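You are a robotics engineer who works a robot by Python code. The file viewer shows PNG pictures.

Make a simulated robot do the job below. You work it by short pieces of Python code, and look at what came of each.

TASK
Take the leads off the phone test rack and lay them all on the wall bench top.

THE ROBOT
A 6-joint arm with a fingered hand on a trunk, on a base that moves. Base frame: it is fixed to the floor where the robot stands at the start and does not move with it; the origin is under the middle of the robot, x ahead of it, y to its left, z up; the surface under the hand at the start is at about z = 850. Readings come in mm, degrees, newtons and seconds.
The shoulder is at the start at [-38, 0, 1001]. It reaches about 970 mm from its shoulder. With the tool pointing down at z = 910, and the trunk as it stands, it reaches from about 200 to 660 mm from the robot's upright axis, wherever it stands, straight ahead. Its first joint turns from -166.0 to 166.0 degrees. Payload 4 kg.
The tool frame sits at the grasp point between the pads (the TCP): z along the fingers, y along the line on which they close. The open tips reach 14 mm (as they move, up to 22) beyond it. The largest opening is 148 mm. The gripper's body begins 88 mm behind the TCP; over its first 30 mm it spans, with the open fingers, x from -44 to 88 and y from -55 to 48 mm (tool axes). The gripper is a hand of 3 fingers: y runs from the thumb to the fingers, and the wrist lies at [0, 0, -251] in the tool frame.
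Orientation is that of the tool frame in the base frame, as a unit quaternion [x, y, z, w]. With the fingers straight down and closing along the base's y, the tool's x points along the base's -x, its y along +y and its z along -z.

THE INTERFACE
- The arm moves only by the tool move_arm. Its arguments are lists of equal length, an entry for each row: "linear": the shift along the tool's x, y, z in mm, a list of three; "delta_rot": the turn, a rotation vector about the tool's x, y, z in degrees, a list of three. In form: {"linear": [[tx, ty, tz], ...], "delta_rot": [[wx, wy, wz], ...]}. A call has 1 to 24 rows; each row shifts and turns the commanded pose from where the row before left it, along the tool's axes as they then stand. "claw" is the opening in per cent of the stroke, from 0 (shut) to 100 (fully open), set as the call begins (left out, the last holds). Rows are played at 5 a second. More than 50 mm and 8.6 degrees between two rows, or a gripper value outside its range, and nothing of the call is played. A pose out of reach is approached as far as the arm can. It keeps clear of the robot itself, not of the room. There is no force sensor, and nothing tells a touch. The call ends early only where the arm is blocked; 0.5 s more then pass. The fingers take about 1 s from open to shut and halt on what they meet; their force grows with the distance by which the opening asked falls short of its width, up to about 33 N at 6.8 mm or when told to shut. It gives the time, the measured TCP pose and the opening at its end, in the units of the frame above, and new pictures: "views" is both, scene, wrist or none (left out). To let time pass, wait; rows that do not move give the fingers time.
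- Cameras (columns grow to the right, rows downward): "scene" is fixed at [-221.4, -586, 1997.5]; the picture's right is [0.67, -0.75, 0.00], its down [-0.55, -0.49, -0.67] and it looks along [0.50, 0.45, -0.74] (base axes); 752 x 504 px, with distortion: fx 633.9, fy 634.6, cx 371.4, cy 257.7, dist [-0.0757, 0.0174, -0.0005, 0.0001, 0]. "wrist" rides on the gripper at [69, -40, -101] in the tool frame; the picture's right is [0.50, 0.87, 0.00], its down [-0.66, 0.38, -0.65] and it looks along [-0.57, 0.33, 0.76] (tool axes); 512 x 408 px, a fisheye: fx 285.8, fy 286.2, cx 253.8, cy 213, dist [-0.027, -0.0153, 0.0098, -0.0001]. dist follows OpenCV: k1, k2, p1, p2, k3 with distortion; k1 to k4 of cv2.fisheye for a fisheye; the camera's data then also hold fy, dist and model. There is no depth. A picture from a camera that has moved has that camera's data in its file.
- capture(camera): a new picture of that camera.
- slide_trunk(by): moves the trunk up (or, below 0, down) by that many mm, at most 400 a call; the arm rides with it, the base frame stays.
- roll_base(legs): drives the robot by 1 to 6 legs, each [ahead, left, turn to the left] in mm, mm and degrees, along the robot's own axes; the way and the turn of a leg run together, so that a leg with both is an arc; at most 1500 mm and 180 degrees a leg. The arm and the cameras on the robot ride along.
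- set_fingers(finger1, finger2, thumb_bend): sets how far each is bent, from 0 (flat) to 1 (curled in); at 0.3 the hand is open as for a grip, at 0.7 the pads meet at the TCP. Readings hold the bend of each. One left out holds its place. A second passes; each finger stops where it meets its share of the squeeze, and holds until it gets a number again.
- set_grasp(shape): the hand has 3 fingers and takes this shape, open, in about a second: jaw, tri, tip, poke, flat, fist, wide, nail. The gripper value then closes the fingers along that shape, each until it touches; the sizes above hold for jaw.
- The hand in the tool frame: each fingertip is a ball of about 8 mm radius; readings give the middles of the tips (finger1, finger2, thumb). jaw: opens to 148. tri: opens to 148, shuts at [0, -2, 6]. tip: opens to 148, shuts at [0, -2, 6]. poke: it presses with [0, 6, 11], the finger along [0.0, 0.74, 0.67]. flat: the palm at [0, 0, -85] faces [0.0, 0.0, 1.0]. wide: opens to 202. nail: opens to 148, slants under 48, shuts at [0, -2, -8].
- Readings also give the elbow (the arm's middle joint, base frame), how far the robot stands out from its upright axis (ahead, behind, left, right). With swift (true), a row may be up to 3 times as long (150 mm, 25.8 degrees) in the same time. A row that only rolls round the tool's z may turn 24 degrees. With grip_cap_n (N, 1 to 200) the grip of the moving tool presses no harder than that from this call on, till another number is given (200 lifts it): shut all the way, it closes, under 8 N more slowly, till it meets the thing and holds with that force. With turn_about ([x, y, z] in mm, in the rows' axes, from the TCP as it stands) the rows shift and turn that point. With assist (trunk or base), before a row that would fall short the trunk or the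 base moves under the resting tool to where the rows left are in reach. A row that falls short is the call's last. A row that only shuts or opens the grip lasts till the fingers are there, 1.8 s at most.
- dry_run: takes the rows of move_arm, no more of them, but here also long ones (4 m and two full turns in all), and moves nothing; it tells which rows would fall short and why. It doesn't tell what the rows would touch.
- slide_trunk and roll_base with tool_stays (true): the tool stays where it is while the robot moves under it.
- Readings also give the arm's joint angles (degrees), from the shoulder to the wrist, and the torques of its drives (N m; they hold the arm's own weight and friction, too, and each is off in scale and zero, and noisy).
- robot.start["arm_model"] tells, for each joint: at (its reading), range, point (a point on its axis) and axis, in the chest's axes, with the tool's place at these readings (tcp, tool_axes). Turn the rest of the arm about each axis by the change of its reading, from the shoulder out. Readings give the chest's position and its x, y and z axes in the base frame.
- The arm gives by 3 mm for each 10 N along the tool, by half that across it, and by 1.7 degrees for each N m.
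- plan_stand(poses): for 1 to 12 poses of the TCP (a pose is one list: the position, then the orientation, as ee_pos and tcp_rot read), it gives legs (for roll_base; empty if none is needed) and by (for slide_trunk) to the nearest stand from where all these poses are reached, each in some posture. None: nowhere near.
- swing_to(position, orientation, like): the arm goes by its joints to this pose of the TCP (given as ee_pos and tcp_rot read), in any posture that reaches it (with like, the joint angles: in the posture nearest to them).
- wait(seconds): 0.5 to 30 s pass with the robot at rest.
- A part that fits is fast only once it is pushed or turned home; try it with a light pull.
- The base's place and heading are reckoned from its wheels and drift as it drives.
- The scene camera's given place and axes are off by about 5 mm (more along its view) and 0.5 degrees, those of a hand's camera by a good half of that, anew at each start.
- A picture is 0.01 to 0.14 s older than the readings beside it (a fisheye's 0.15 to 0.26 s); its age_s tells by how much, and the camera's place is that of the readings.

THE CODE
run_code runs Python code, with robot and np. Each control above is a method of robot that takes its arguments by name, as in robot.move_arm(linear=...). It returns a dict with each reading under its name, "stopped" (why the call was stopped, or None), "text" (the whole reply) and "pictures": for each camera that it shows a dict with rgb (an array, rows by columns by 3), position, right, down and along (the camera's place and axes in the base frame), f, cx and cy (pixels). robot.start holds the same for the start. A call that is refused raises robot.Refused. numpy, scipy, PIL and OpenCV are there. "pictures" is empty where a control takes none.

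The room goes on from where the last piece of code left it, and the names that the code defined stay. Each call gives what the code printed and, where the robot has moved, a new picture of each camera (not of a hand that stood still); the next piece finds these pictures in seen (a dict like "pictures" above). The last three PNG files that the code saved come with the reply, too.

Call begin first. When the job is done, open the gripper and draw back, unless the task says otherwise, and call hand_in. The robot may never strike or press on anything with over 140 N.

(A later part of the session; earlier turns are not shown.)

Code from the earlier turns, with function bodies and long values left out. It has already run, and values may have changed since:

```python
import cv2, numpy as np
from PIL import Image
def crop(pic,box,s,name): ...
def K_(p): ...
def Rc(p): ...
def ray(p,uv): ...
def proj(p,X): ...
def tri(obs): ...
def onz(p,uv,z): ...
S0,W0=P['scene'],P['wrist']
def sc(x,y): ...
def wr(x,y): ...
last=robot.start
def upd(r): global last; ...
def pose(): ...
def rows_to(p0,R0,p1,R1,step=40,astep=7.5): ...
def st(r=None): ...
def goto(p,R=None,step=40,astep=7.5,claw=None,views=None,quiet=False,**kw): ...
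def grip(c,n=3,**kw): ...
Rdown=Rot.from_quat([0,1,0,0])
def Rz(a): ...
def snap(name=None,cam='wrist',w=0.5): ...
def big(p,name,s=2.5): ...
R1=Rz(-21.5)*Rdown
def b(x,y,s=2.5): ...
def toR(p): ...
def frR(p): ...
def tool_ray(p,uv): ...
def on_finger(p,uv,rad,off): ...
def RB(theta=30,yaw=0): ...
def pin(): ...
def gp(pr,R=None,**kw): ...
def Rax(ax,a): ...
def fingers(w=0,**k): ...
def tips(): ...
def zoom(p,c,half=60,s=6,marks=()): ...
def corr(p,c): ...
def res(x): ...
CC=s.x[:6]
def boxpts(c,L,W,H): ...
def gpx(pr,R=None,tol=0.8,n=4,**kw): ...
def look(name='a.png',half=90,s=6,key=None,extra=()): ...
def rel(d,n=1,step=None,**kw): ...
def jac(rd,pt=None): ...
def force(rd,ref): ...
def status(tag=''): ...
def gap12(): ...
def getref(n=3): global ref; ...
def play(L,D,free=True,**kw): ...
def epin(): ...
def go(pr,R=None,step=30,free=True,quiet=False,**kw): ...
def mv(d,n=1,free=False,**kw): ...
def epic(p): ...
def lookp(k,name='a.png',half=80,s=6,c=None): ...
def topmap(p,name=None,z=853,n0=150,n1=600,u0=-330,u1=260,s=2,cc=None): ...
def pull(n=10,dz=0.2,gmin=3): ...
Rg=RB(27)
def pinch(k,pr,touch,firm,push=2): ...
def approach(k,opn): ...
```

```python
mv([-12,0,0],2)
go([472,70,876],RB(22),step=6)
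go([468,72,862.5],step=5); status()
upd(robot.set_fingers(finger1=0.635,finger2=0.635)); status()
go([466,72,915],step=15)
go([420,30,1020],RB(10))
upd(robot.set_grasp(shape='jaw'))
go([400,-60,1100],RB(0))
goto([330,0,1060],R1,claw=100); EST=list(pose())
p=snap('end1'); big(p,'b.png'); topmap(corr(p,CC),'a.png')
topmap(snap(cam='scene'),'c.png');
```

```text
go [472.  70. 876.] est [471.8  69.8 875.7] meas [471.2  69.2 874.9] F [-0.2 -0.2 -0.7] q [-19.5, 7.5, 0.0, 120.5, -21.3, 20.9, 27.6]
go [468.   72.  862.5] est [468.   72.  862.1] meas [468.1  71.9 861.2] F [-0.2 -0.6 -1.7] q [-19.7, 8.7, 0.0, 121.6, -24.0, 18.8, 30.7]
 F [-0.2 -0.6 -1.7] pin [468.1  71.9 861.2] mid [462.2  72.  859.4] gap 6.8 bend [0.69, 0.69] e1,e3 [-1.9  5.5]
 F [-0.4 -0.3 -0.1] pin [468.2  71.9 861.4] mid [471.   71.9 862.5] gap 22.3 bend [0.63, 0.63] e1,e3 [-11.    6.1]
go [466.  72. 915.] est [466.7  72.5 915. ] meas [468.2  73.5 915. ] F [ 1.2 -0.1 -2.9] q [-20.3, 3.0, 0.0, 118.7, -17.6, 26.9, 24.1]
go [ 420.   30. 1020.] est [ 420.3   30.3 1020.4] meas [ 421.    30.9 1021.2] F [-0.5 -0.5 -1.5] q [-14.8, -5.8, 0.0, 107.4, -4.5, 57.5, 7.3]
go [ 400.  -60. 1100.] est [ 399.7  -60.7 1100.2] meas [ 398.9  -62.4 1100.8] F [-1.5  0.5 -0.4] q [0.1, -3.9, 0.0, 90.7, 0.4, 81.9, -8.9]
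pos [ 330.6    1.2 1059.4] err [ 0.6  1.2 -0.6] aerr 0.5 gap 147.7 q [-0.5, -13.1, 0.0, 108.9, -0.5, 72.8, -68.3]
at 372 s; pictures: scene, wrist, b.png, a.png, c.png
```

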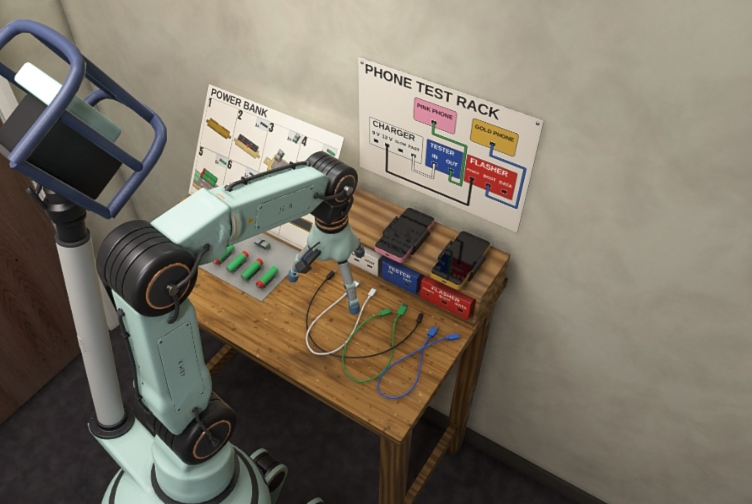

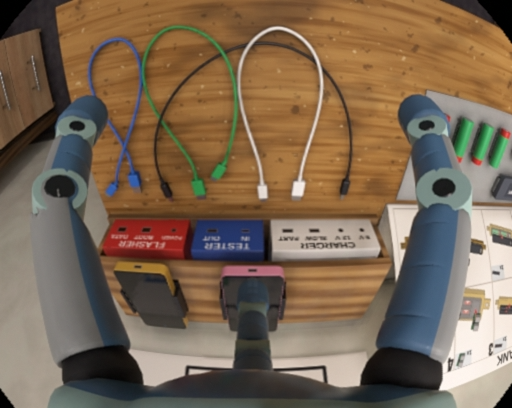

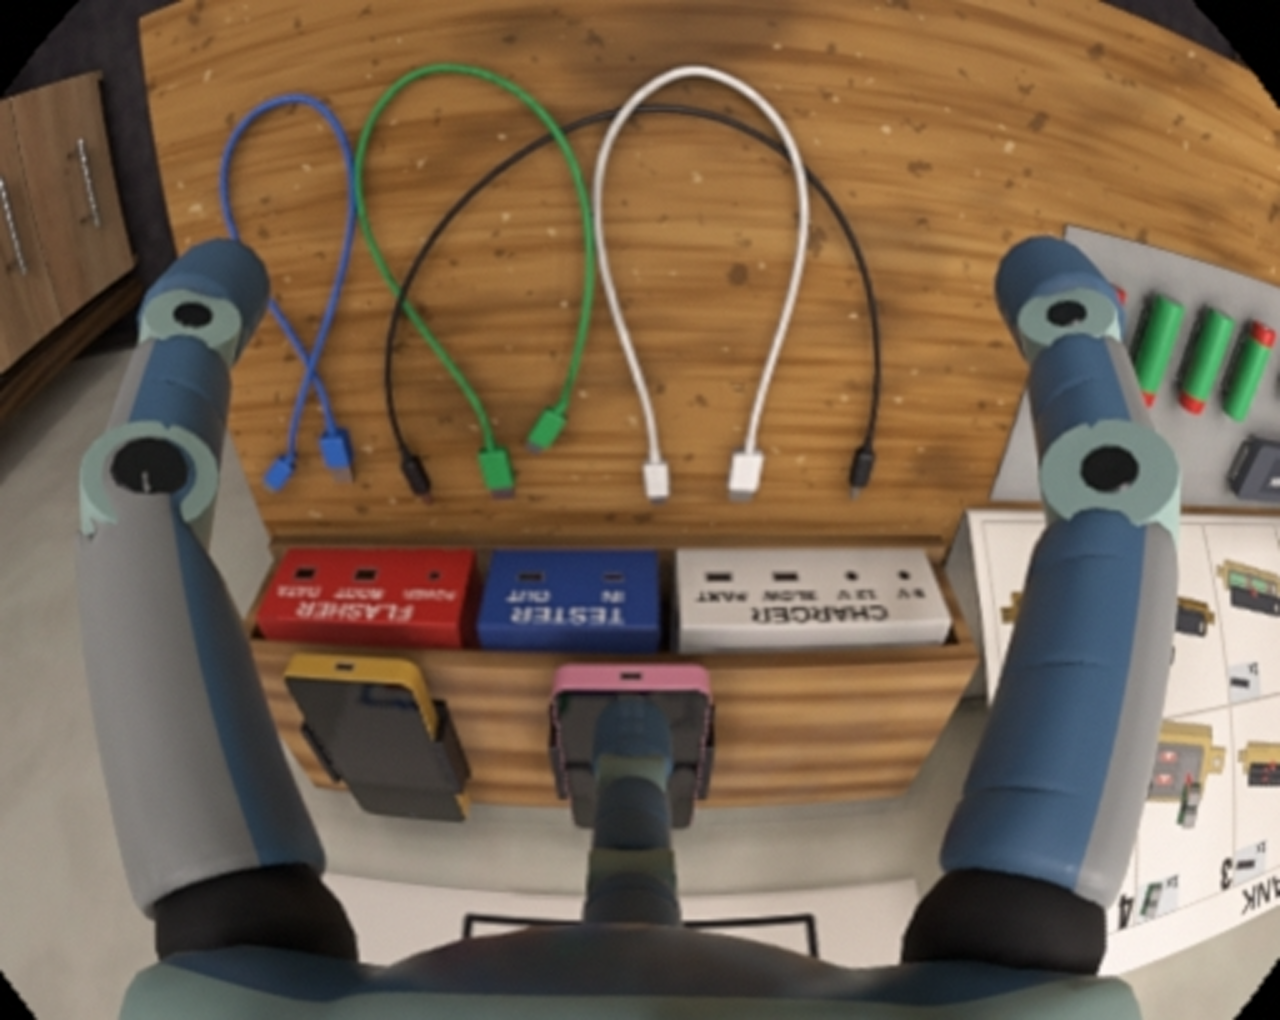

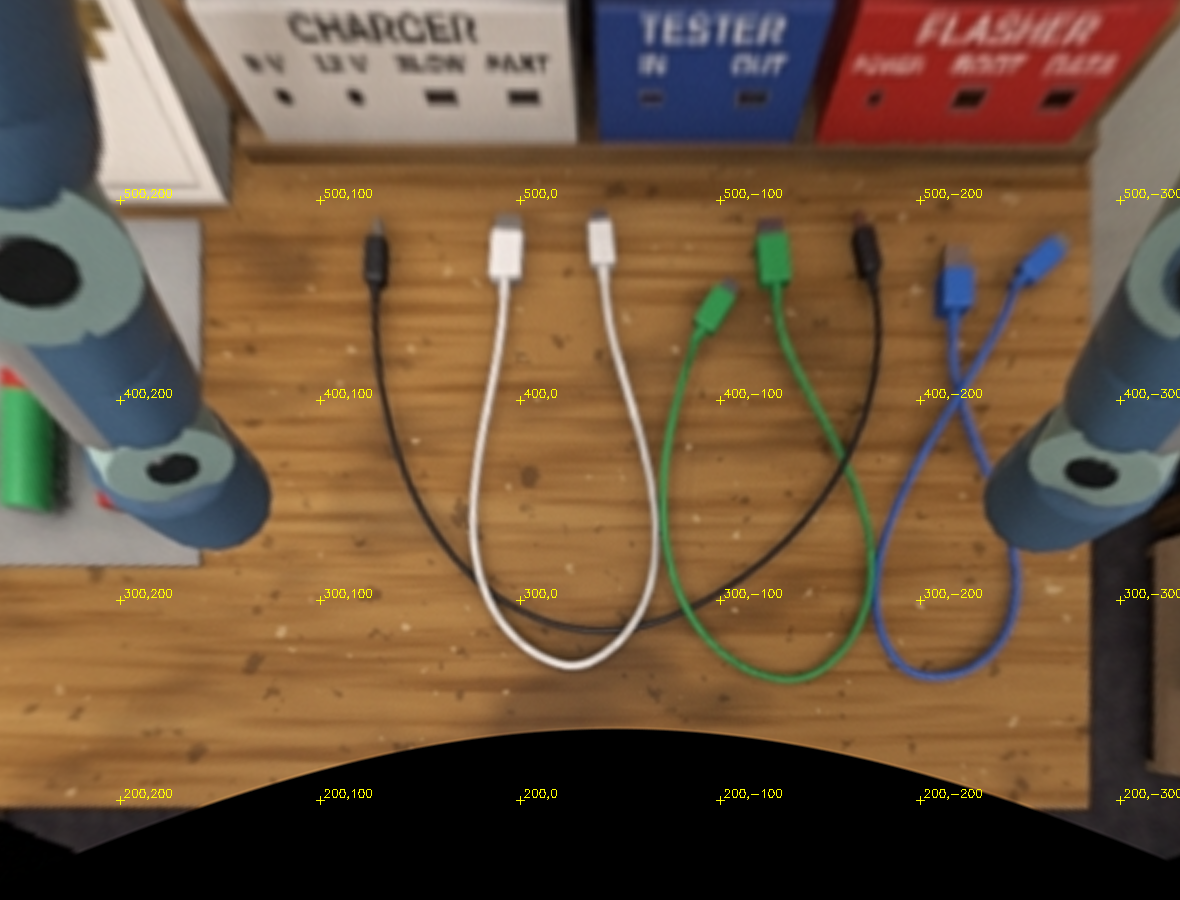

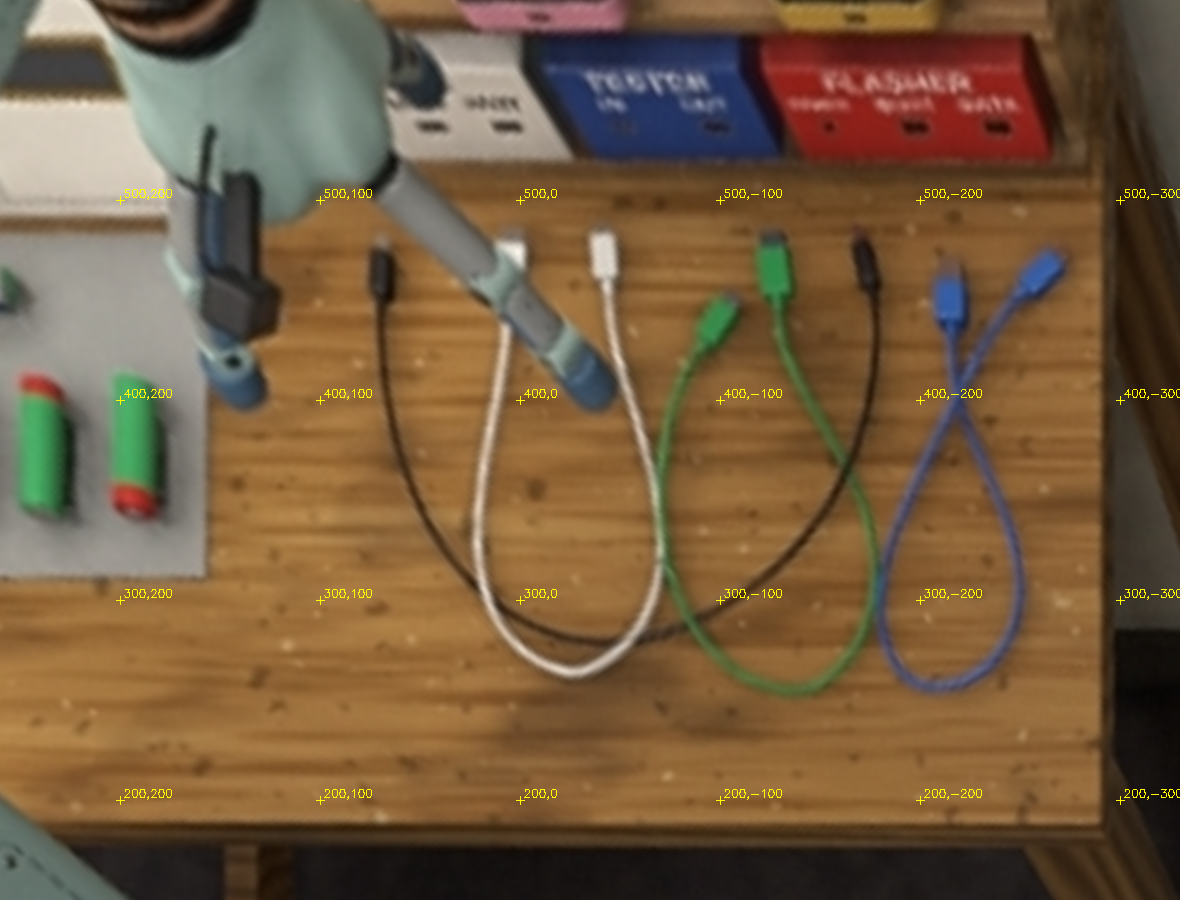

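```python
goto([420.5,-48.2,1085.3],Rdown,claw=100)
upd(robot.wait(seconds=5))
s1=snap(cam='scene'); w1=snap()
def c_(p): return cv2.resize(p['rgb'][70:450,90:550],None,fx=1.7,fy=1.7,interpolation=cv2.INTER_CUBIC)
Image.fromarray(np.hstack([c_(S0),c_(s1)])).save('a.png')
d=np.abs(cv2.GaussianBlur(S0['rgb'],(3,3),0).astype(int)-cv2.GaussianBlur(s1['rgb'],(3,3),0)).max(2)
Image.fromarray(cv2.resize(np.clip(d*4,0,255).astype(np.uint8),None,fx=1.5,fy=1.5)).save('b.png')
print(last['finger_gap'],last['ee_pos'])
```

```text
pos [ 418.   -48.7 1086.3] err [-2.5 -0.5  1. ] aerr 0.4 gap 147.7 q [7.2, 0.6, 0.0, 88.2, 1.3, 80.3, -97.2]
147.7 [418.8, -48.8, 1085.5]
at 379 s; pictures: scene, wrist, a.png, b.png
```

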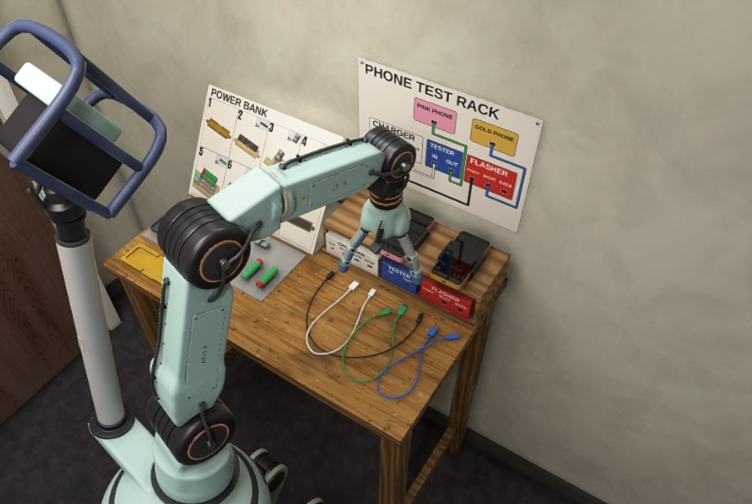

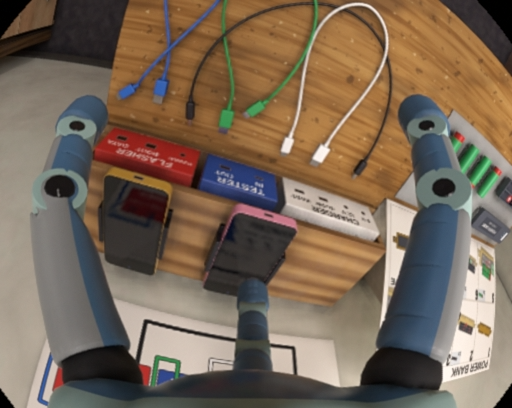

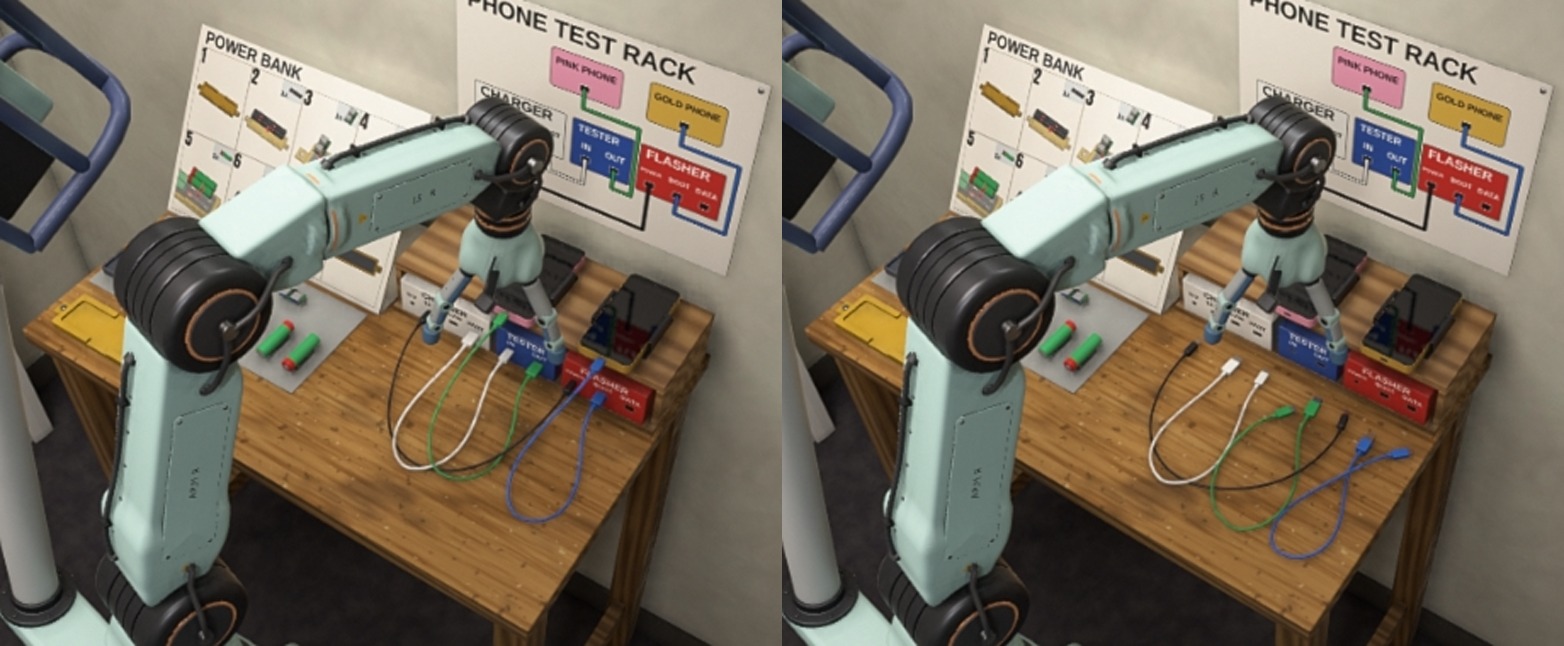

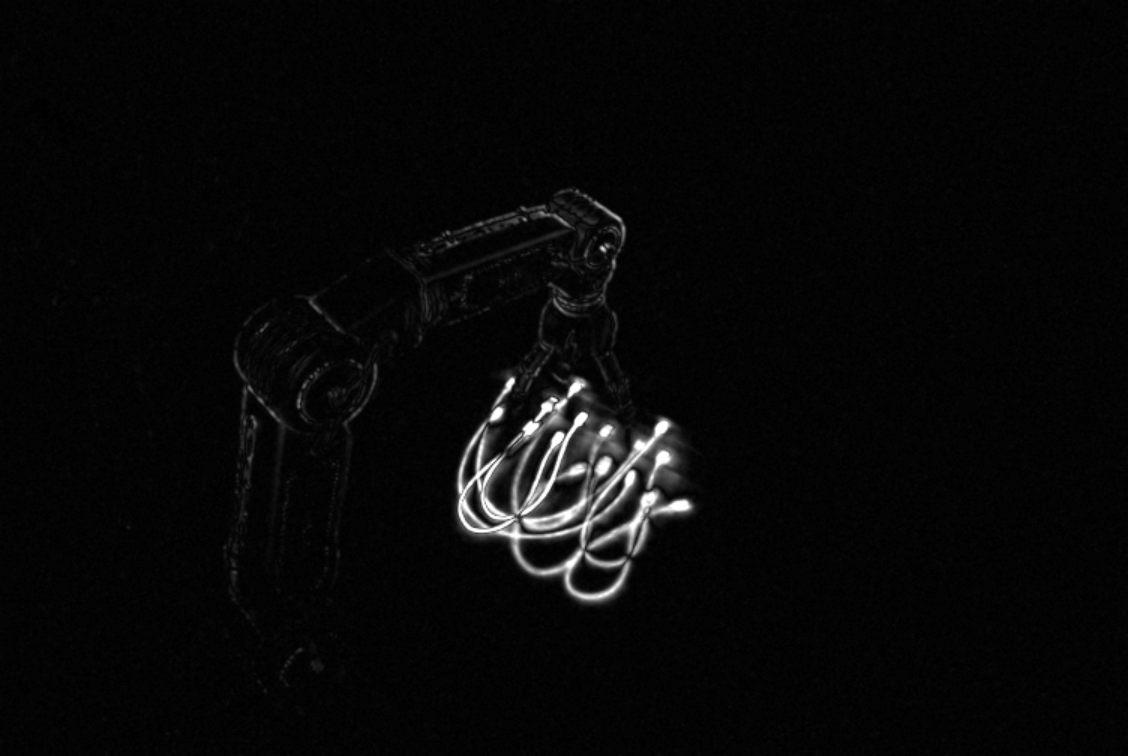

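Request:
hand_in()

```text
Handed in.
```

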